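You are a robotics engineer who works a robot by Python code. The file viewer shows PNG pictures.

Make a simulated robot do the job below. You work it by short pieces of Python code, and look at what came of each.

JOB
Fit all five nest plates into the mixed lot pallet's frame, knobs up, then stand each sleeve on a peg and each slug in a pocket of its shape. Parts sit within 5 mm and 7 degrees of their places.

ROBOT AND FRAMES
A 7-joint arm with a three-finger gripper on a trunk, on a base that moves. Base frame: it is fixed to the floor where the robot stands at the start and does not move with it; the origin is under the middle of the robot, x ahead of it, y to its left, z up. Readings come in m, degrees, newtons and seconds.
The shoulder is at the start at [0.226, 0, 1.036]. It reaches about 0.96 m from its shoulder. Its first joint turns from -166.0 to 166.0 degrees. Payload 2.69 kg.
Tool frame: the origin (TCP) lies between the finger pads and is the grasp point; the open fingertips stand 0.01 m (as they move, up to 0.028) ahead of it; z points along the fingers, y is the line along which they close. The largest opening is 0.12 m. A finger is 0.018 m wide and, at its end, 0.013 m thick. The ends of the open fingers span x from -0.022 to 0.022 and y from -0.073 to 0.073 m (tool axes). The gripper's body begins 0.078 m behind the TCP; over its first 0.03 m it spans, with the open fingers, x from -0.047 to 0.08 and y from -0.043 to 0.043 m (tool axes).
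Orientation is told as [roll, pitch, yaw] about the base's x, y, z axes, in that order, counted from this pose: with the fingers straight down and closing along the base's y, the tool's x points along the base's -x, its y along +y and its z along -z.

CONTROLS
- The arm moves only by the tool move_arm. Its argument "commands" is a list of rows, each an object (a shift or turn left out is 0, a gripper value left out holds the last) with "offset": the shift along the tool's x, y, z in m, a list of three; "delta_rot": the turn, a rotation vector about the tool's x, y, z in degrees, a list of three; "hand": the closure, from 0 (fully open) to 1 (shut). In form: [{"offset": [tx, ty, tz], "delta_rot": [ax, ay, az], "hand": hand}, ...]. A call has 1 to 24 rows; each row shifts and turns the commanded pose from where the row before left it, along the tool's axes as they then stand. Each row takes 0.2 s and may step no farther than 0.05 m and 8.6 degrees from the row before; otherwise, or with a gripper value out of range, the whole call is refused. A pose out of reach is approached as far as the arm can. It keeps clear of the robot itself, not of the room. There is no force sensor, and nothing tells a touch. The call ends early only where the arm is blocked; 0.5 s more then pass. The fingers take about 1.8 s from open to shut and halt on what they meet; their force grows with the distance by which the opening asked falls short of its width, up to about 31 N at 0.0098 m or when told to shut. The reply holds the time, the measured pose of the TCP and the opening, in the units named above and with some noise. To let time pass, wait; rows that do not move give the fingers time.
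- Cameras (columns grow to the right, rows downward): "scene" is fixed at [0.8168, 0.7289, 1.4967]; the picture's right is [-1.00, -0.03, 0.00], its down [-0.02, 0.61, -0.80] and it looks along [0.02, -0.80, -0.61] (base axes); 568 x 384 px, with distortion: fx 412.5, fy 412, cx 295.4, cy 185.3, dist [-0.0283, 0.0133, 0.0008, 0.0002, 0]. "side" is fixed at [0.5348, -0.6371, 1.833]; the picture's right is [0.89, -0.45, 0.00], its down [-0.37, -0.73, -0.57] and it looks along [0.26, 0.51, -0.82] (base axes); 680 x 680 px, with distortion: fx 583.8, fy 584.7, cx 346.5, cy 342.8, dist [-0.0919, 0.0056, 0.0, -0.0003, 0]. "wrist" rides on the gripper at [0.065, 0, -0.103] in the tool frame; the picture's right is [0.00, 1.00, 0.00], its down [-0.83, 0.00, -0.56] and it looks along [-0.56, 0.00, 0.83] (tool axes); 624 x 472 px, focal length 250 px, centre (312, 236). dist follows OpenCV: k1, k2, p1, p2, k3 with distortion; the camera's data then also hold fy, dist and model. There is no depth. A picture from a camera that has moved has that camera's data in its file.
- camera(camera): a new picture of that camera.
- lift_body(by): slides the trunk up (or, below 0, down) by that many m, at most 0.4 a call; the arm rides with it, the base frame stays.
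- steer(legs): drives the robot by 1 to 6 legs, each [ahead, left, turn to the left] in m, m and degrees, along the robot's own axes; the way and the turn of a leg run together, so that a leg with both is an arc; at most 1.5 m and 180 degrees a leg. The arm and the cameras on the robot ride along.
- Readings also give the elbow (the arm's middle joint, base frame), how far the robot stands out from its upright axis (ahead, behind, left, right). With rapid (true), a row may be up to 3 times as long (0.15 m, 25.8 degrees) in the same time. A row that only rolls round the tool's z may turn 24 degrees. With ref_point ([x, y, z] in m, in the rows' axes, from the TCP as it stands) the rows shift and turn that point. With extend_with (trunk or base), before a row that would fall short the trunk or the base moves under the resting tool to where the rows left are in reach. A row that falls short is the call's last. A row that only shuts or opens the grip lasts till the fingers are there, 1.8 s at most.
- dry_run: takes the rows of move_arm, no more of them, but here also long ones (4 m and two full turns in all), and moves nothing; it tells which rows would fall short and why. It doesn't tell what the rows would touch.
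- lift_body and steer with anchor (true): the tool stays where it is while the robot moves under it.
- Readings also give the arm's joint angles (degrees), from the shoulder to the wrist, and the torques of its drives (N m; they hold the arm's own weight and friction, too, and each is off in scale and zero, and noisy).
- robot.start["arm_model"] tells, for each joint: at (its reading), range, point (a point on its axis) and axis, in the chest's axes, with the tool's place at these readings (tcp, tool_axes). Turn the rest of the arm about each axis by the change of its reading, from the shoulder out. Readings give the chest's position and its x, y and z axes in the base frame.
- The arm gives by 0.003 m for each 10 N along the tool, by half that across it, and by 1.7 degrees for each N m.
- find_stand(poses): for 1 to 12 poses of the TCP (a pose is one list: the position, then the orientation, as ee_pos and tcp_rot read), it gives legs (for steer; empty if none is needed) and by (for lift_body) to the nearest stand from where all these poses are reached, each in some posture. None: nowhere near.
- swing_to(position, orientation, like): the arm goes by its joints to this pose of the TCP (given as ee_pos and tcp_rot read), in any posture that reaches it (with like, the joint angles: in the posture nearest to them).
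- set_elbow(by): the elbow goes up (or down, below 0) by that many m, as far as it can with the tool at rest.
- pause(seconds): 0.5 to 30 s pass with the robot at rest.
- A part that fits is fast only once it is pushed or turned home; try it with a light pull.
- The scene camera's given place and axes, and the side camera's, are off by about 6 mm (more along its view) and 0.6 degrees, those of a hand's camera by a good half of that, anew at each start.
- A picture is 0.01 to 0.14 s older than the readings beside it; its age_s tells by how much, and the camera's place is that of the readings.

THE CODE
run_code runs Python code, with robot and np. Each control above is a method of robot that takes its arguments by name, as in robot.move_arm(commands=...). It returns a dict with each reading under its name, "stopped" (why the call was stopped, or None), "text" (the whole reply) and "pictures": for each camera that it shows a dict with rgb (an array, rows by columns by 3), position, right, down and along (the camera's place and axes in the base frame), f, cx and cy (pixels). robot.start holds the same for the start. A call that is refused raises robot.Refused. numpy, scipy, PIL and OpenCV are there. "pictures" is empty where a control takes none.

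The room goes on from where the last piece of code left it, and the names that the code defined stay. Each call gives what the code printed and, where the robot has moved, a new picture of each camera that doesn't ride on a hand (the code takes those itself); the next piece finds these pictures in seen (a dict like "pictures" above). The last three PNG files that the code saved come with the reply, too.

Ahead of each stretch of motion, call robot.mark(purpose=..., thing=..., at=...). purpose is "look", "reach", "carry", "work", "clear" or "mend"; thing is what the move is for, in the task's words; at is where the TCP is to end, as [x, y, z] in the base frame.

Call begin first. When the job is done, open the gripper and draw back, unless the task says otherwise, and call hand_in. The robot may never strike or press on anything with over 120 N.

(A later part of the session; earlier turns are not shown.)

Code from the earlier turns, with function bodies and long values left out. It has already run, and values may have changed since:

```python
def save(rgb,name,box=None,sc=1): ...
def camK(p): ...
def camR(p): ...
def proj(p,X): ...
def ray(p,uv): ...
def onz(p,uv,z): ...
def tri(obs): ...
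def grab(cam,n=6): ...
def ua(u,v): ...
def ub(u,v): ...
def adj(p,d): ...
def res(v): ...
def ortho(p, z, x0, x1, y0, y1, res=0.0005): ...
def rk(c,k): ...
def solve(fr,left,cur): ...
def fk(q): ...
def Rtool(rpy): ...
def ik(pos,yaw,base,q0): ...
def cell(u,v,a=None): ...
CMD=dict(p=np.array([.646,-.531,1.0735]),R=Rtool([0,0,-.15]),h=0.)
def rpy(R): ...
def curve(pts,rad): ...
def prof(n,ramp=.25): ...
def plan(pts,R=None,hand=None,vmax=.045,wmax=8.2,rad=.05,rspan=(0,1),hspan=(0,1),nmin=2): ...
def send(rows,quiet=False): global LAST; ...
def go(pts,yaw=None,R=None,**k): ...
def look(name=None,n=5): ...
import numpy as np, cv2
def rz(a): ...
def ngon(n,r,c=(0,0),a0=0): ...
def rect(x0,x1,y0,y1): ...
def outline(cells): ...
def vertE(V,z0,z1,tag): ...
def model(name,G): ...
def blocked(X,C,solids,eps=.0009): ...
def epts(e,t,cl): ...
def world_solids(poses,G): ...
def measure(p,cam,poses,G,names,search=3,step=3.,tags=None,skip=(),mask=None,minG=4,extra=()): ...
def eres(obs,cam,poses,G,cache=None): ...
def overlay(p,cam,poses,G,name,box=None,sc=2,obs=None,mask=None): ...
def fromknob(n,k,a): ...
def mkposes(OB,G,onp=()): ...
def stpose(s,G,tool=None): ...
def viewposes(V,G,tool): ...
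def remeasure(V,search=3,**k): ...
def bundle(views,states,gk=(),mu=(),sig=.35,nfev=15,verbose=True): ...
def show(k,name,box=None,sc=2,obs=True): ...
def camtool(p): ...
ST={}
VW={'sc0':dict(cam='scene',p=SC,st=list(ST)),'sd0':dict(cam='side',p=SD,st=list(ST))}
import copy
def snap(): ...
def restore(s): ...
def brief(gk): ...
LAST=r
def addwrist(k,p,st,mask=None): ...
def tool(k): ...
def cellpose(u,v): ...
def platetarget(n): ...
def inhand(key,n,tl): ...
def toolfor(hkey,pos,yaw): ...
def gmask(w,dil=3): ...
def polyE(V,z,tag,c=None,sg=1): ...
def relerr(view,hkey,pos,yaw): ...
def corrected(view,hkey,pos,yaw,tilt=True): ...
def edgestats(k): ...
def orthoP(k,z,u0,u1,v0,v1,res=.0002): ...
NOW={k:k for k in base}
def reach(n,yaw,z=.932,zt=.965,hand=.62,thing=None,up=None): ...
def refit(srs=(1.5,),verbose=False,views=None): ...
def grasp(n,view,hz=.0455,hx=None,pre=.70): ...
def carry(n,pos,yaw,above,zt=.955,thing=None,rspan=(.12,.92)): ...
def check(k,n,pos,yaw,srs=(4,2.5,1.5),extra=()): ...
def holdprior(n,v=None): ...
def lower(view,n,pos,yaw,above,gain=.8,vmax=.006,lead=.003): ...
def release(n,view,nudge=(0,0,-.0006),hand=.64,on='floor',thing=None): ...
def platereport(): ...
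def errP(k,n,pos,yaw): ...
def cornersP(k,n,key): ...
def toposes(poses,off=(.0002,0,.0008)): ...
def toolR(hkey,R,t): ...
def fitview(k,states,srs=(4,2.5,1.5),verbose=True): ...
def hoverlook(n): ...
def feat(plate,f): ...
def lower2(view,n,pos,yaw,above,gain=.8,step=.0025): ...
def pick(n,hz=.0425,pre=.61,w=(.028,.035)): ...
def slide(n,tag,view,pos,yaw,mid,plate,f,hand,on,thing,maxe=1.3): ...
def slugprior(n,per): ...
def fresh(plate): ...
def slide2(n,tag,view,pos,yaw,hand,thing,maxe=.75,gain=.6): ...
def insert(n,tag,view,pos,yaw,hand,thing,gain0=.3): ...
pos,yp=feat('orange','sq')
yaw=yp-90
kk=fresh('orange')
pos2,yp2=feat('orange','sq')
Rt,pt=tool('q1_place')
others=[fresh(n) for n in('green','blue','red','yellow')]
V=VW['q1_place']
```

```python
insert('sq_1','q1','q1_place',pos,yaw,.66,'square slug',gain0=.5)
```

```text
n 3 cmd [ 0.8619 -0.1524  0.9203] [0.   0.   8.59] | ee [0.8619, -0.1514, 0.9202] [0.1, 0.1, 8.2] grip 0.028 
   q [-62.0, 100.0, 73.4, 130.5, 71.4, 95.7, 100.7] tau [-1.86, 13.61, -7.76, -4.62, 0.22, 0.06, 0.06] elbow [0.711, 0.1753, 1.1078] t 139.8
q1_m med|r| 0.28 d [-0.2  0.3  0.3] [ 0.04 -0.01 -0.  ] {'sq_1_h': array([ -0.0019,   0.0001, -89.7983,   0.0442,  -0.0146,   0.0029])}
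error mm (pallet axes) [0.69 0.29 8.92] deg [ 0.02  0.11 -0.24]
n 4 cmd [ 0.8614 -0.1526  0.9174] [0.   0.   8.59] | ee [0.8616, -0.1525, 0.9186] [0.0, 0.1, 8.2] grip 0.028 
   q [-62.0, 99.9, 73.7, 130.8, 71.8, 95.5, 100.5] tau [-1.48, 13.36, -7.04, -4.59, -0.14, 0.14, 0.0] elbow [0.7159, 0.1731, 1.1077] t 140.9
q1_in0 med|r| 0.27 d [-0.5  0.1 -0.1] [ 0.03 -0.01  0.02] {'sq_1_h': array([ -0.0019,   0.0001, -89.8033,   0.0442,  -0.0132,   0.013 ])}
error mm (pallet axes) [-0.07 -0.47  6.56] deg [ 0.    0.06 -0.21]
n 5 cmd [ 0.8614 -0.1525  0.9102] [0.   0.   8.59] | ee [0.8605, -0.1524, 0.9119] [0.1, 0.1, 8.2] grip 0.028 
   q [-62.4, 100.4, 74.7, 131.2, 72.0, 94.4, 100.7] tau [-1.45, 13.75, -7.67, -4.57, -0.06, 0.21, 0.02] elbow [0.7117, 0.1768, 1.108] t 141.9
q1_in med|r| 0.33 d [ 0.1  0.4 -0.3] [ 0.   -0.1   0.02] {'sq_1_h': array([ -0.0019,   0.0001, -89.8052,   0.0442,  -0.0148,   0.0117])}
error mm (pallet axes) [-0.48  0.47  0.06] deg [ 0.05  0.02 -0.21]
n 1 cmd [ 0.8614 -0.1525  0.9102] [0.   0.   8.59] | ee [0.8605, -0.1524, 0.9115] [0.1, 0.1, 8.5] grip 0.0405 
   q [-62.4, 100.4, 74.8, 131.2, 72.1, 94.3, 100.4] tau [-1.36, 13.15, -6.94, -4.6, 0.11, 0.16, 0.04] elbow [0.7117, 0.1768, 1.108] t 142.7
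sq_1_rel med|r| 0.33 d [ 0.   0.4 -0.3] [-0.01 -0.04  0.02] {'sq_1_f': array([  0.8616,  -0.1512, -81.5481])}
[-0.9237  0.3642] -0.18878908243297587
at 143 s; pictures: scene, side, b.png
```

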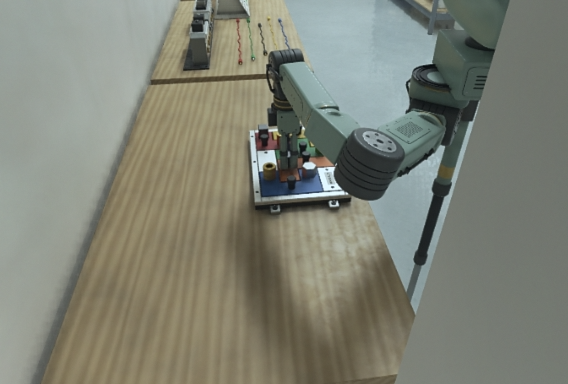

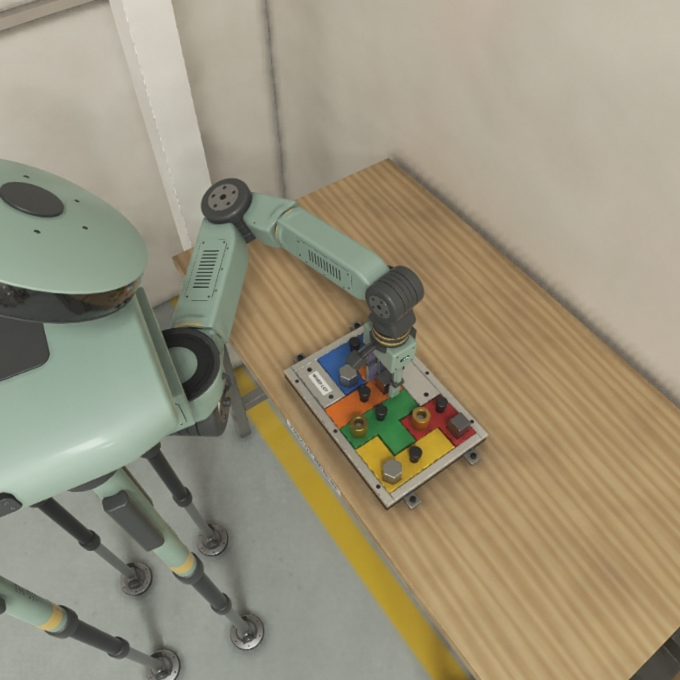

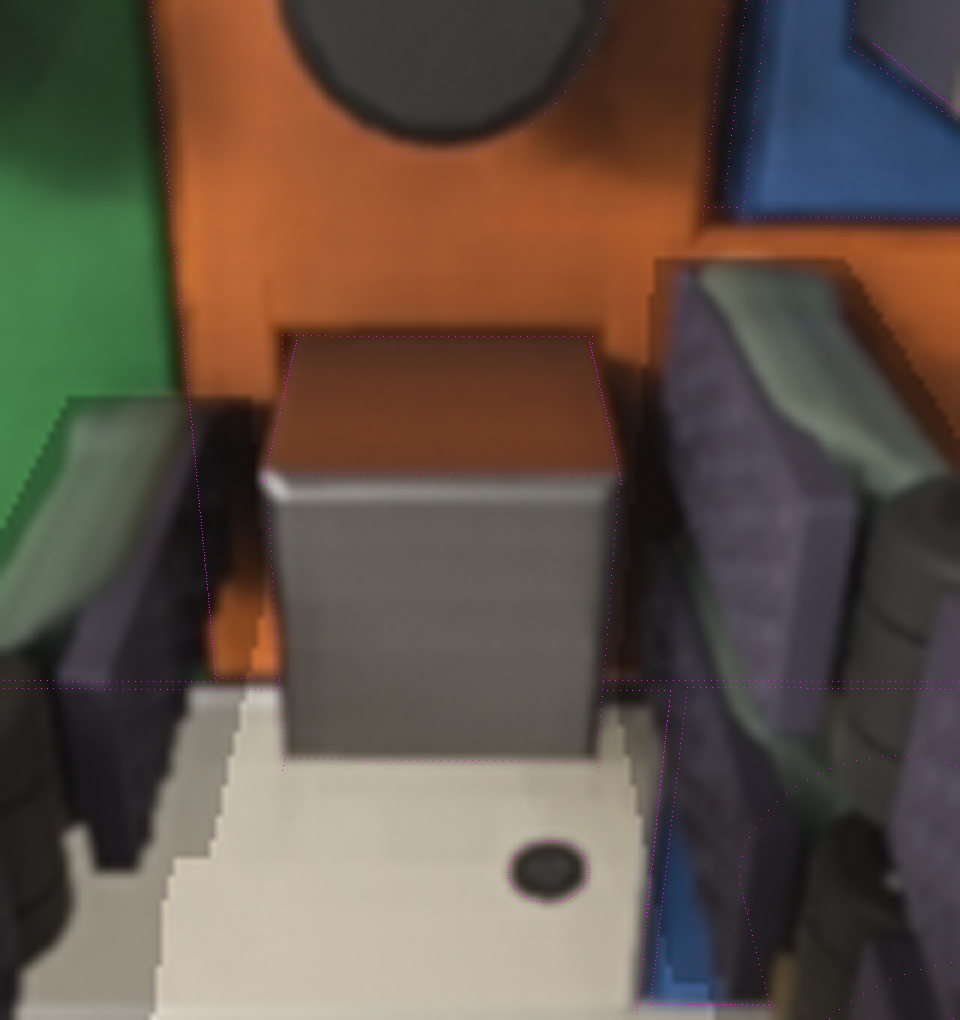

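```python
c=CMD['p'].copy();robot.mark(purpose='clear',thing='mixed lot pallet',at=[c[0],c[1],1.04])
rows,P,_=plan([[c[0],c[1],1.04]],hand=0.,vmax=.03,hspan=(.45,1));print(robot.dry_run(commands=rows)['text'],np.round(P[:,2],3),[round(r['hand'],2) for r in rows])
send(rows+[dict(hand=0.)])
for n in list(NOW):
    if n!='pallet':
        k2=n+'_end_f';ST[k2]=copy.deepcopy(ST[NOW[n]]);ST[k2].pop('prior',None);NOW[n]=k2
p=look('final',8);addwrist('final',p,list(NOW.values()),gmask(LAST['grip_width']))
ends=[k for n,k in NOW.items() if n!='pallet']
fitview('final',[],(3,2,1.5));fitview('final',ends,(2,1.5),verbose=False);platereport()
for n,(pl,f) in dict(sleeve_1=('blue','peg'),sleeve_3=('green','peg'),sleeve_2=('red','peg'),sq_2=('red','sq'),sq_1=('orange','sq'),hex_1=('blue','hex'),hex_2=('yellow','hex')).items():
    t,y=feat(pl,f);v=ST[NOW[n]]['v'];per={'sq':90,'hex':60}.get(f)
    print(n,'on',pl,np.round((v[:2]-t[:2])*1000,1),'' if per is None else round((v[2]-y-(30 if f=='hex' else 0)+per/2)%per-per/2,1))
show('final','a.png',(130,20,500,300),3.6,obs=False)
VW['sdE']=dict(cam='side',p=grab('side',8),st=list(NOW.values()));VW['scE']=dict(cam='scene',p=grab('scene',8),st=list(NOW.values()))
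show('sdE','b.png',(275,305,495,515),5,obs=False);show('scE','c.png',(240,110,360,220),8,obs=False)
```

```text
every row is in reach [0.922 0.949 0.975 1.002 1.028 1.04 ] [0.66, 0.66, 0.6, 0.4, 0.2, 0.0]
n 7 cmd [ 0.8614 -0.1525  1.04  ] [0.   0.   8.59] | ee [0.8602, -0.1534, 1.0409] [-0.1, -0.2, 8.6] grip 0.12 
   q [-60.8, 108.6, 59.6, 120.3, 57.8, 104.4, 102.4] tau [-1.78, 14.02, -6.85, -6.15, 0.03, 0.31, -0.02] elbow [0.7081, 0.1591, 1.1668] t 144.4
final med|r| 0.46 d [ 0.6  0.8 -0.1] [-0.13  0.06  0.05] {}
orange [-1.75 -1.55] 0.01
yellow [-0.88 -1.1 ] -1.87
green [1.39 0.18] 0.1
blue [0.04 1.06] 0.39
red [ 0.42 -1.14] -0.15
sleeve_1 on blue [-1.6 -1.2] 
sleeve_3 on green [-1.7  0.1] 
sleeve_2 on red [ 0.5 -1.1] 
sq_2 on red [ 0.6 -0.7] 0.4
sq_1 on orange [-0.2  0. ] 0.4
hex_1 on blue [-1.4  0.9] -1.0
hex_2 on yellow [-0.6 -0.4] 2.1
at 144 s; pictures: scene, side, a.png, b.png, c.png
```

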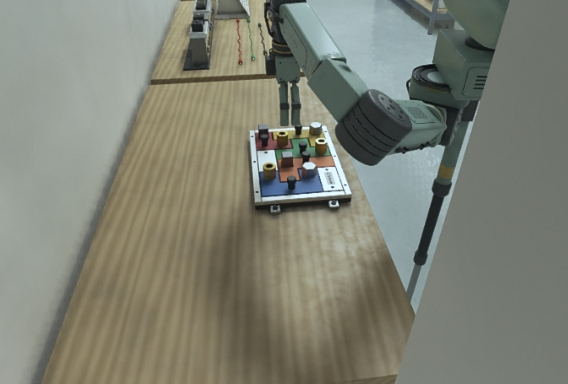

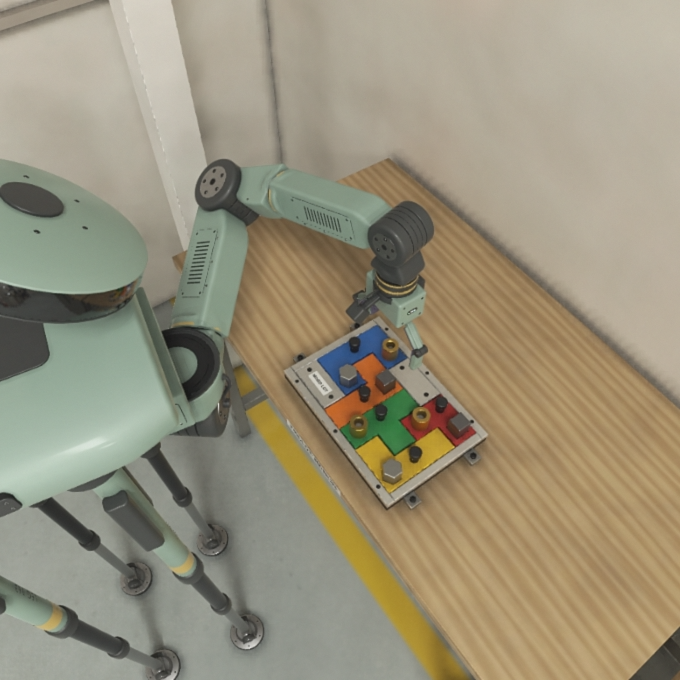

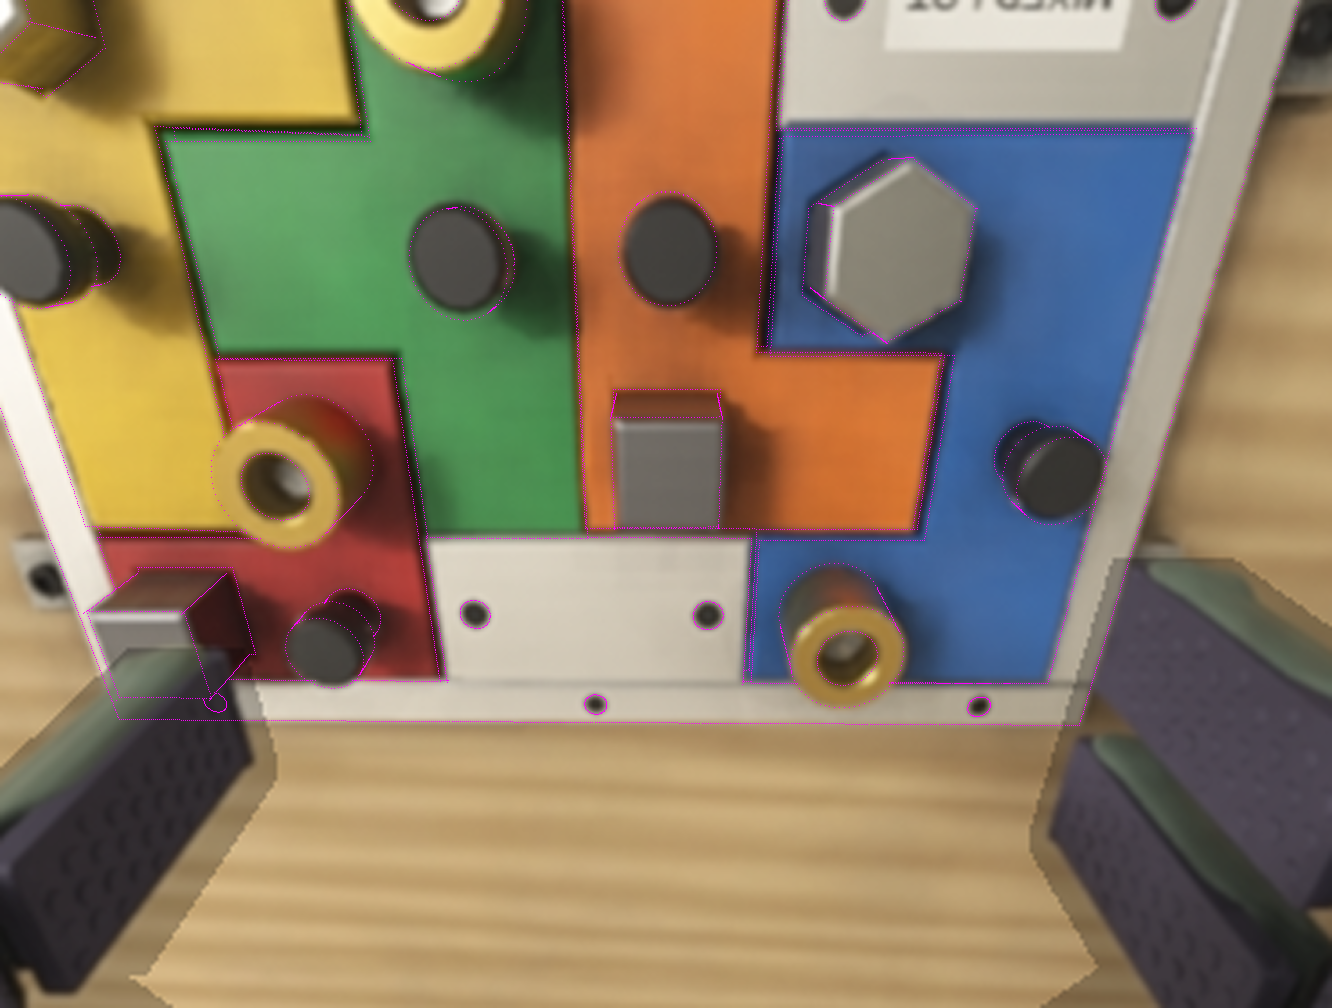

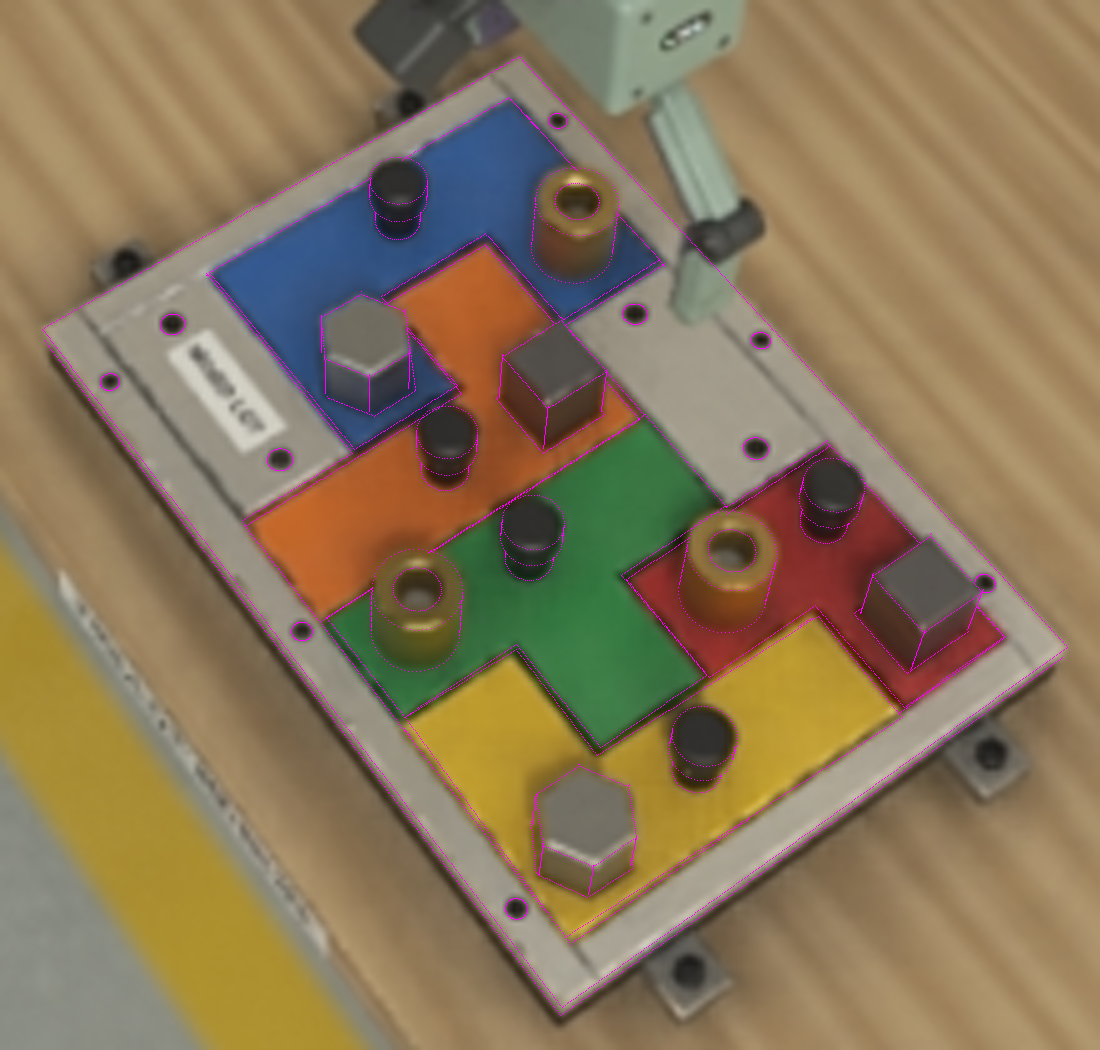

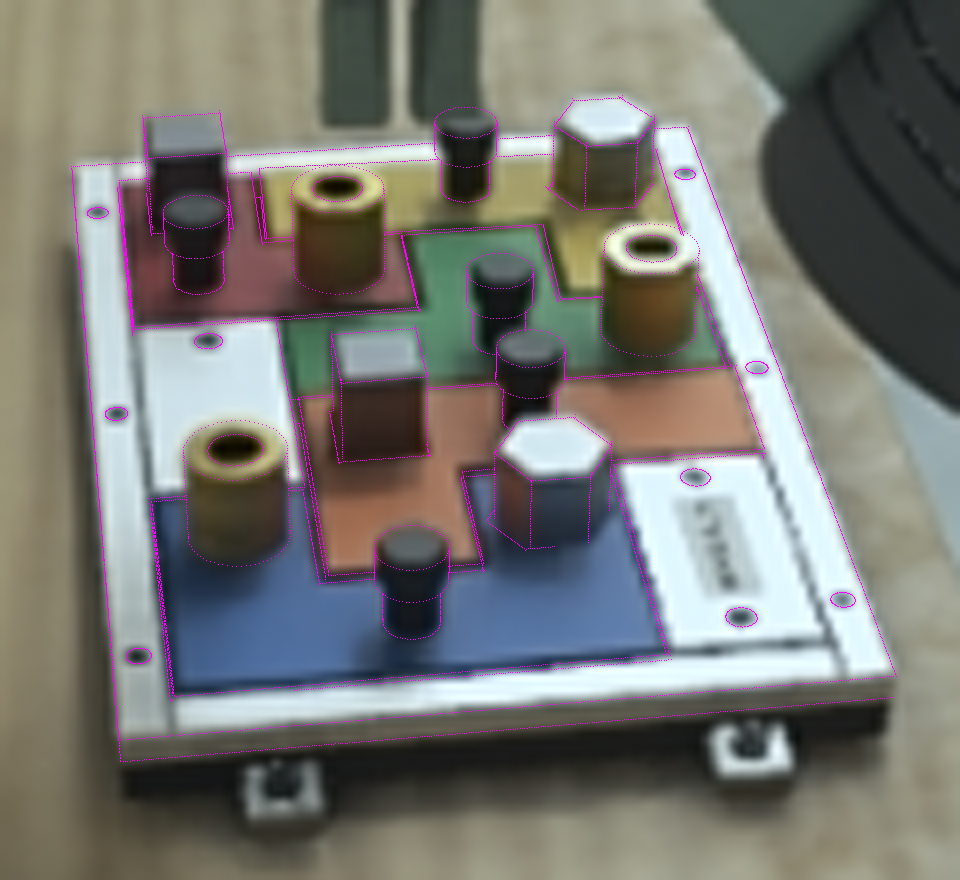

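Request:
hand_in()

```text
Handed in.
```

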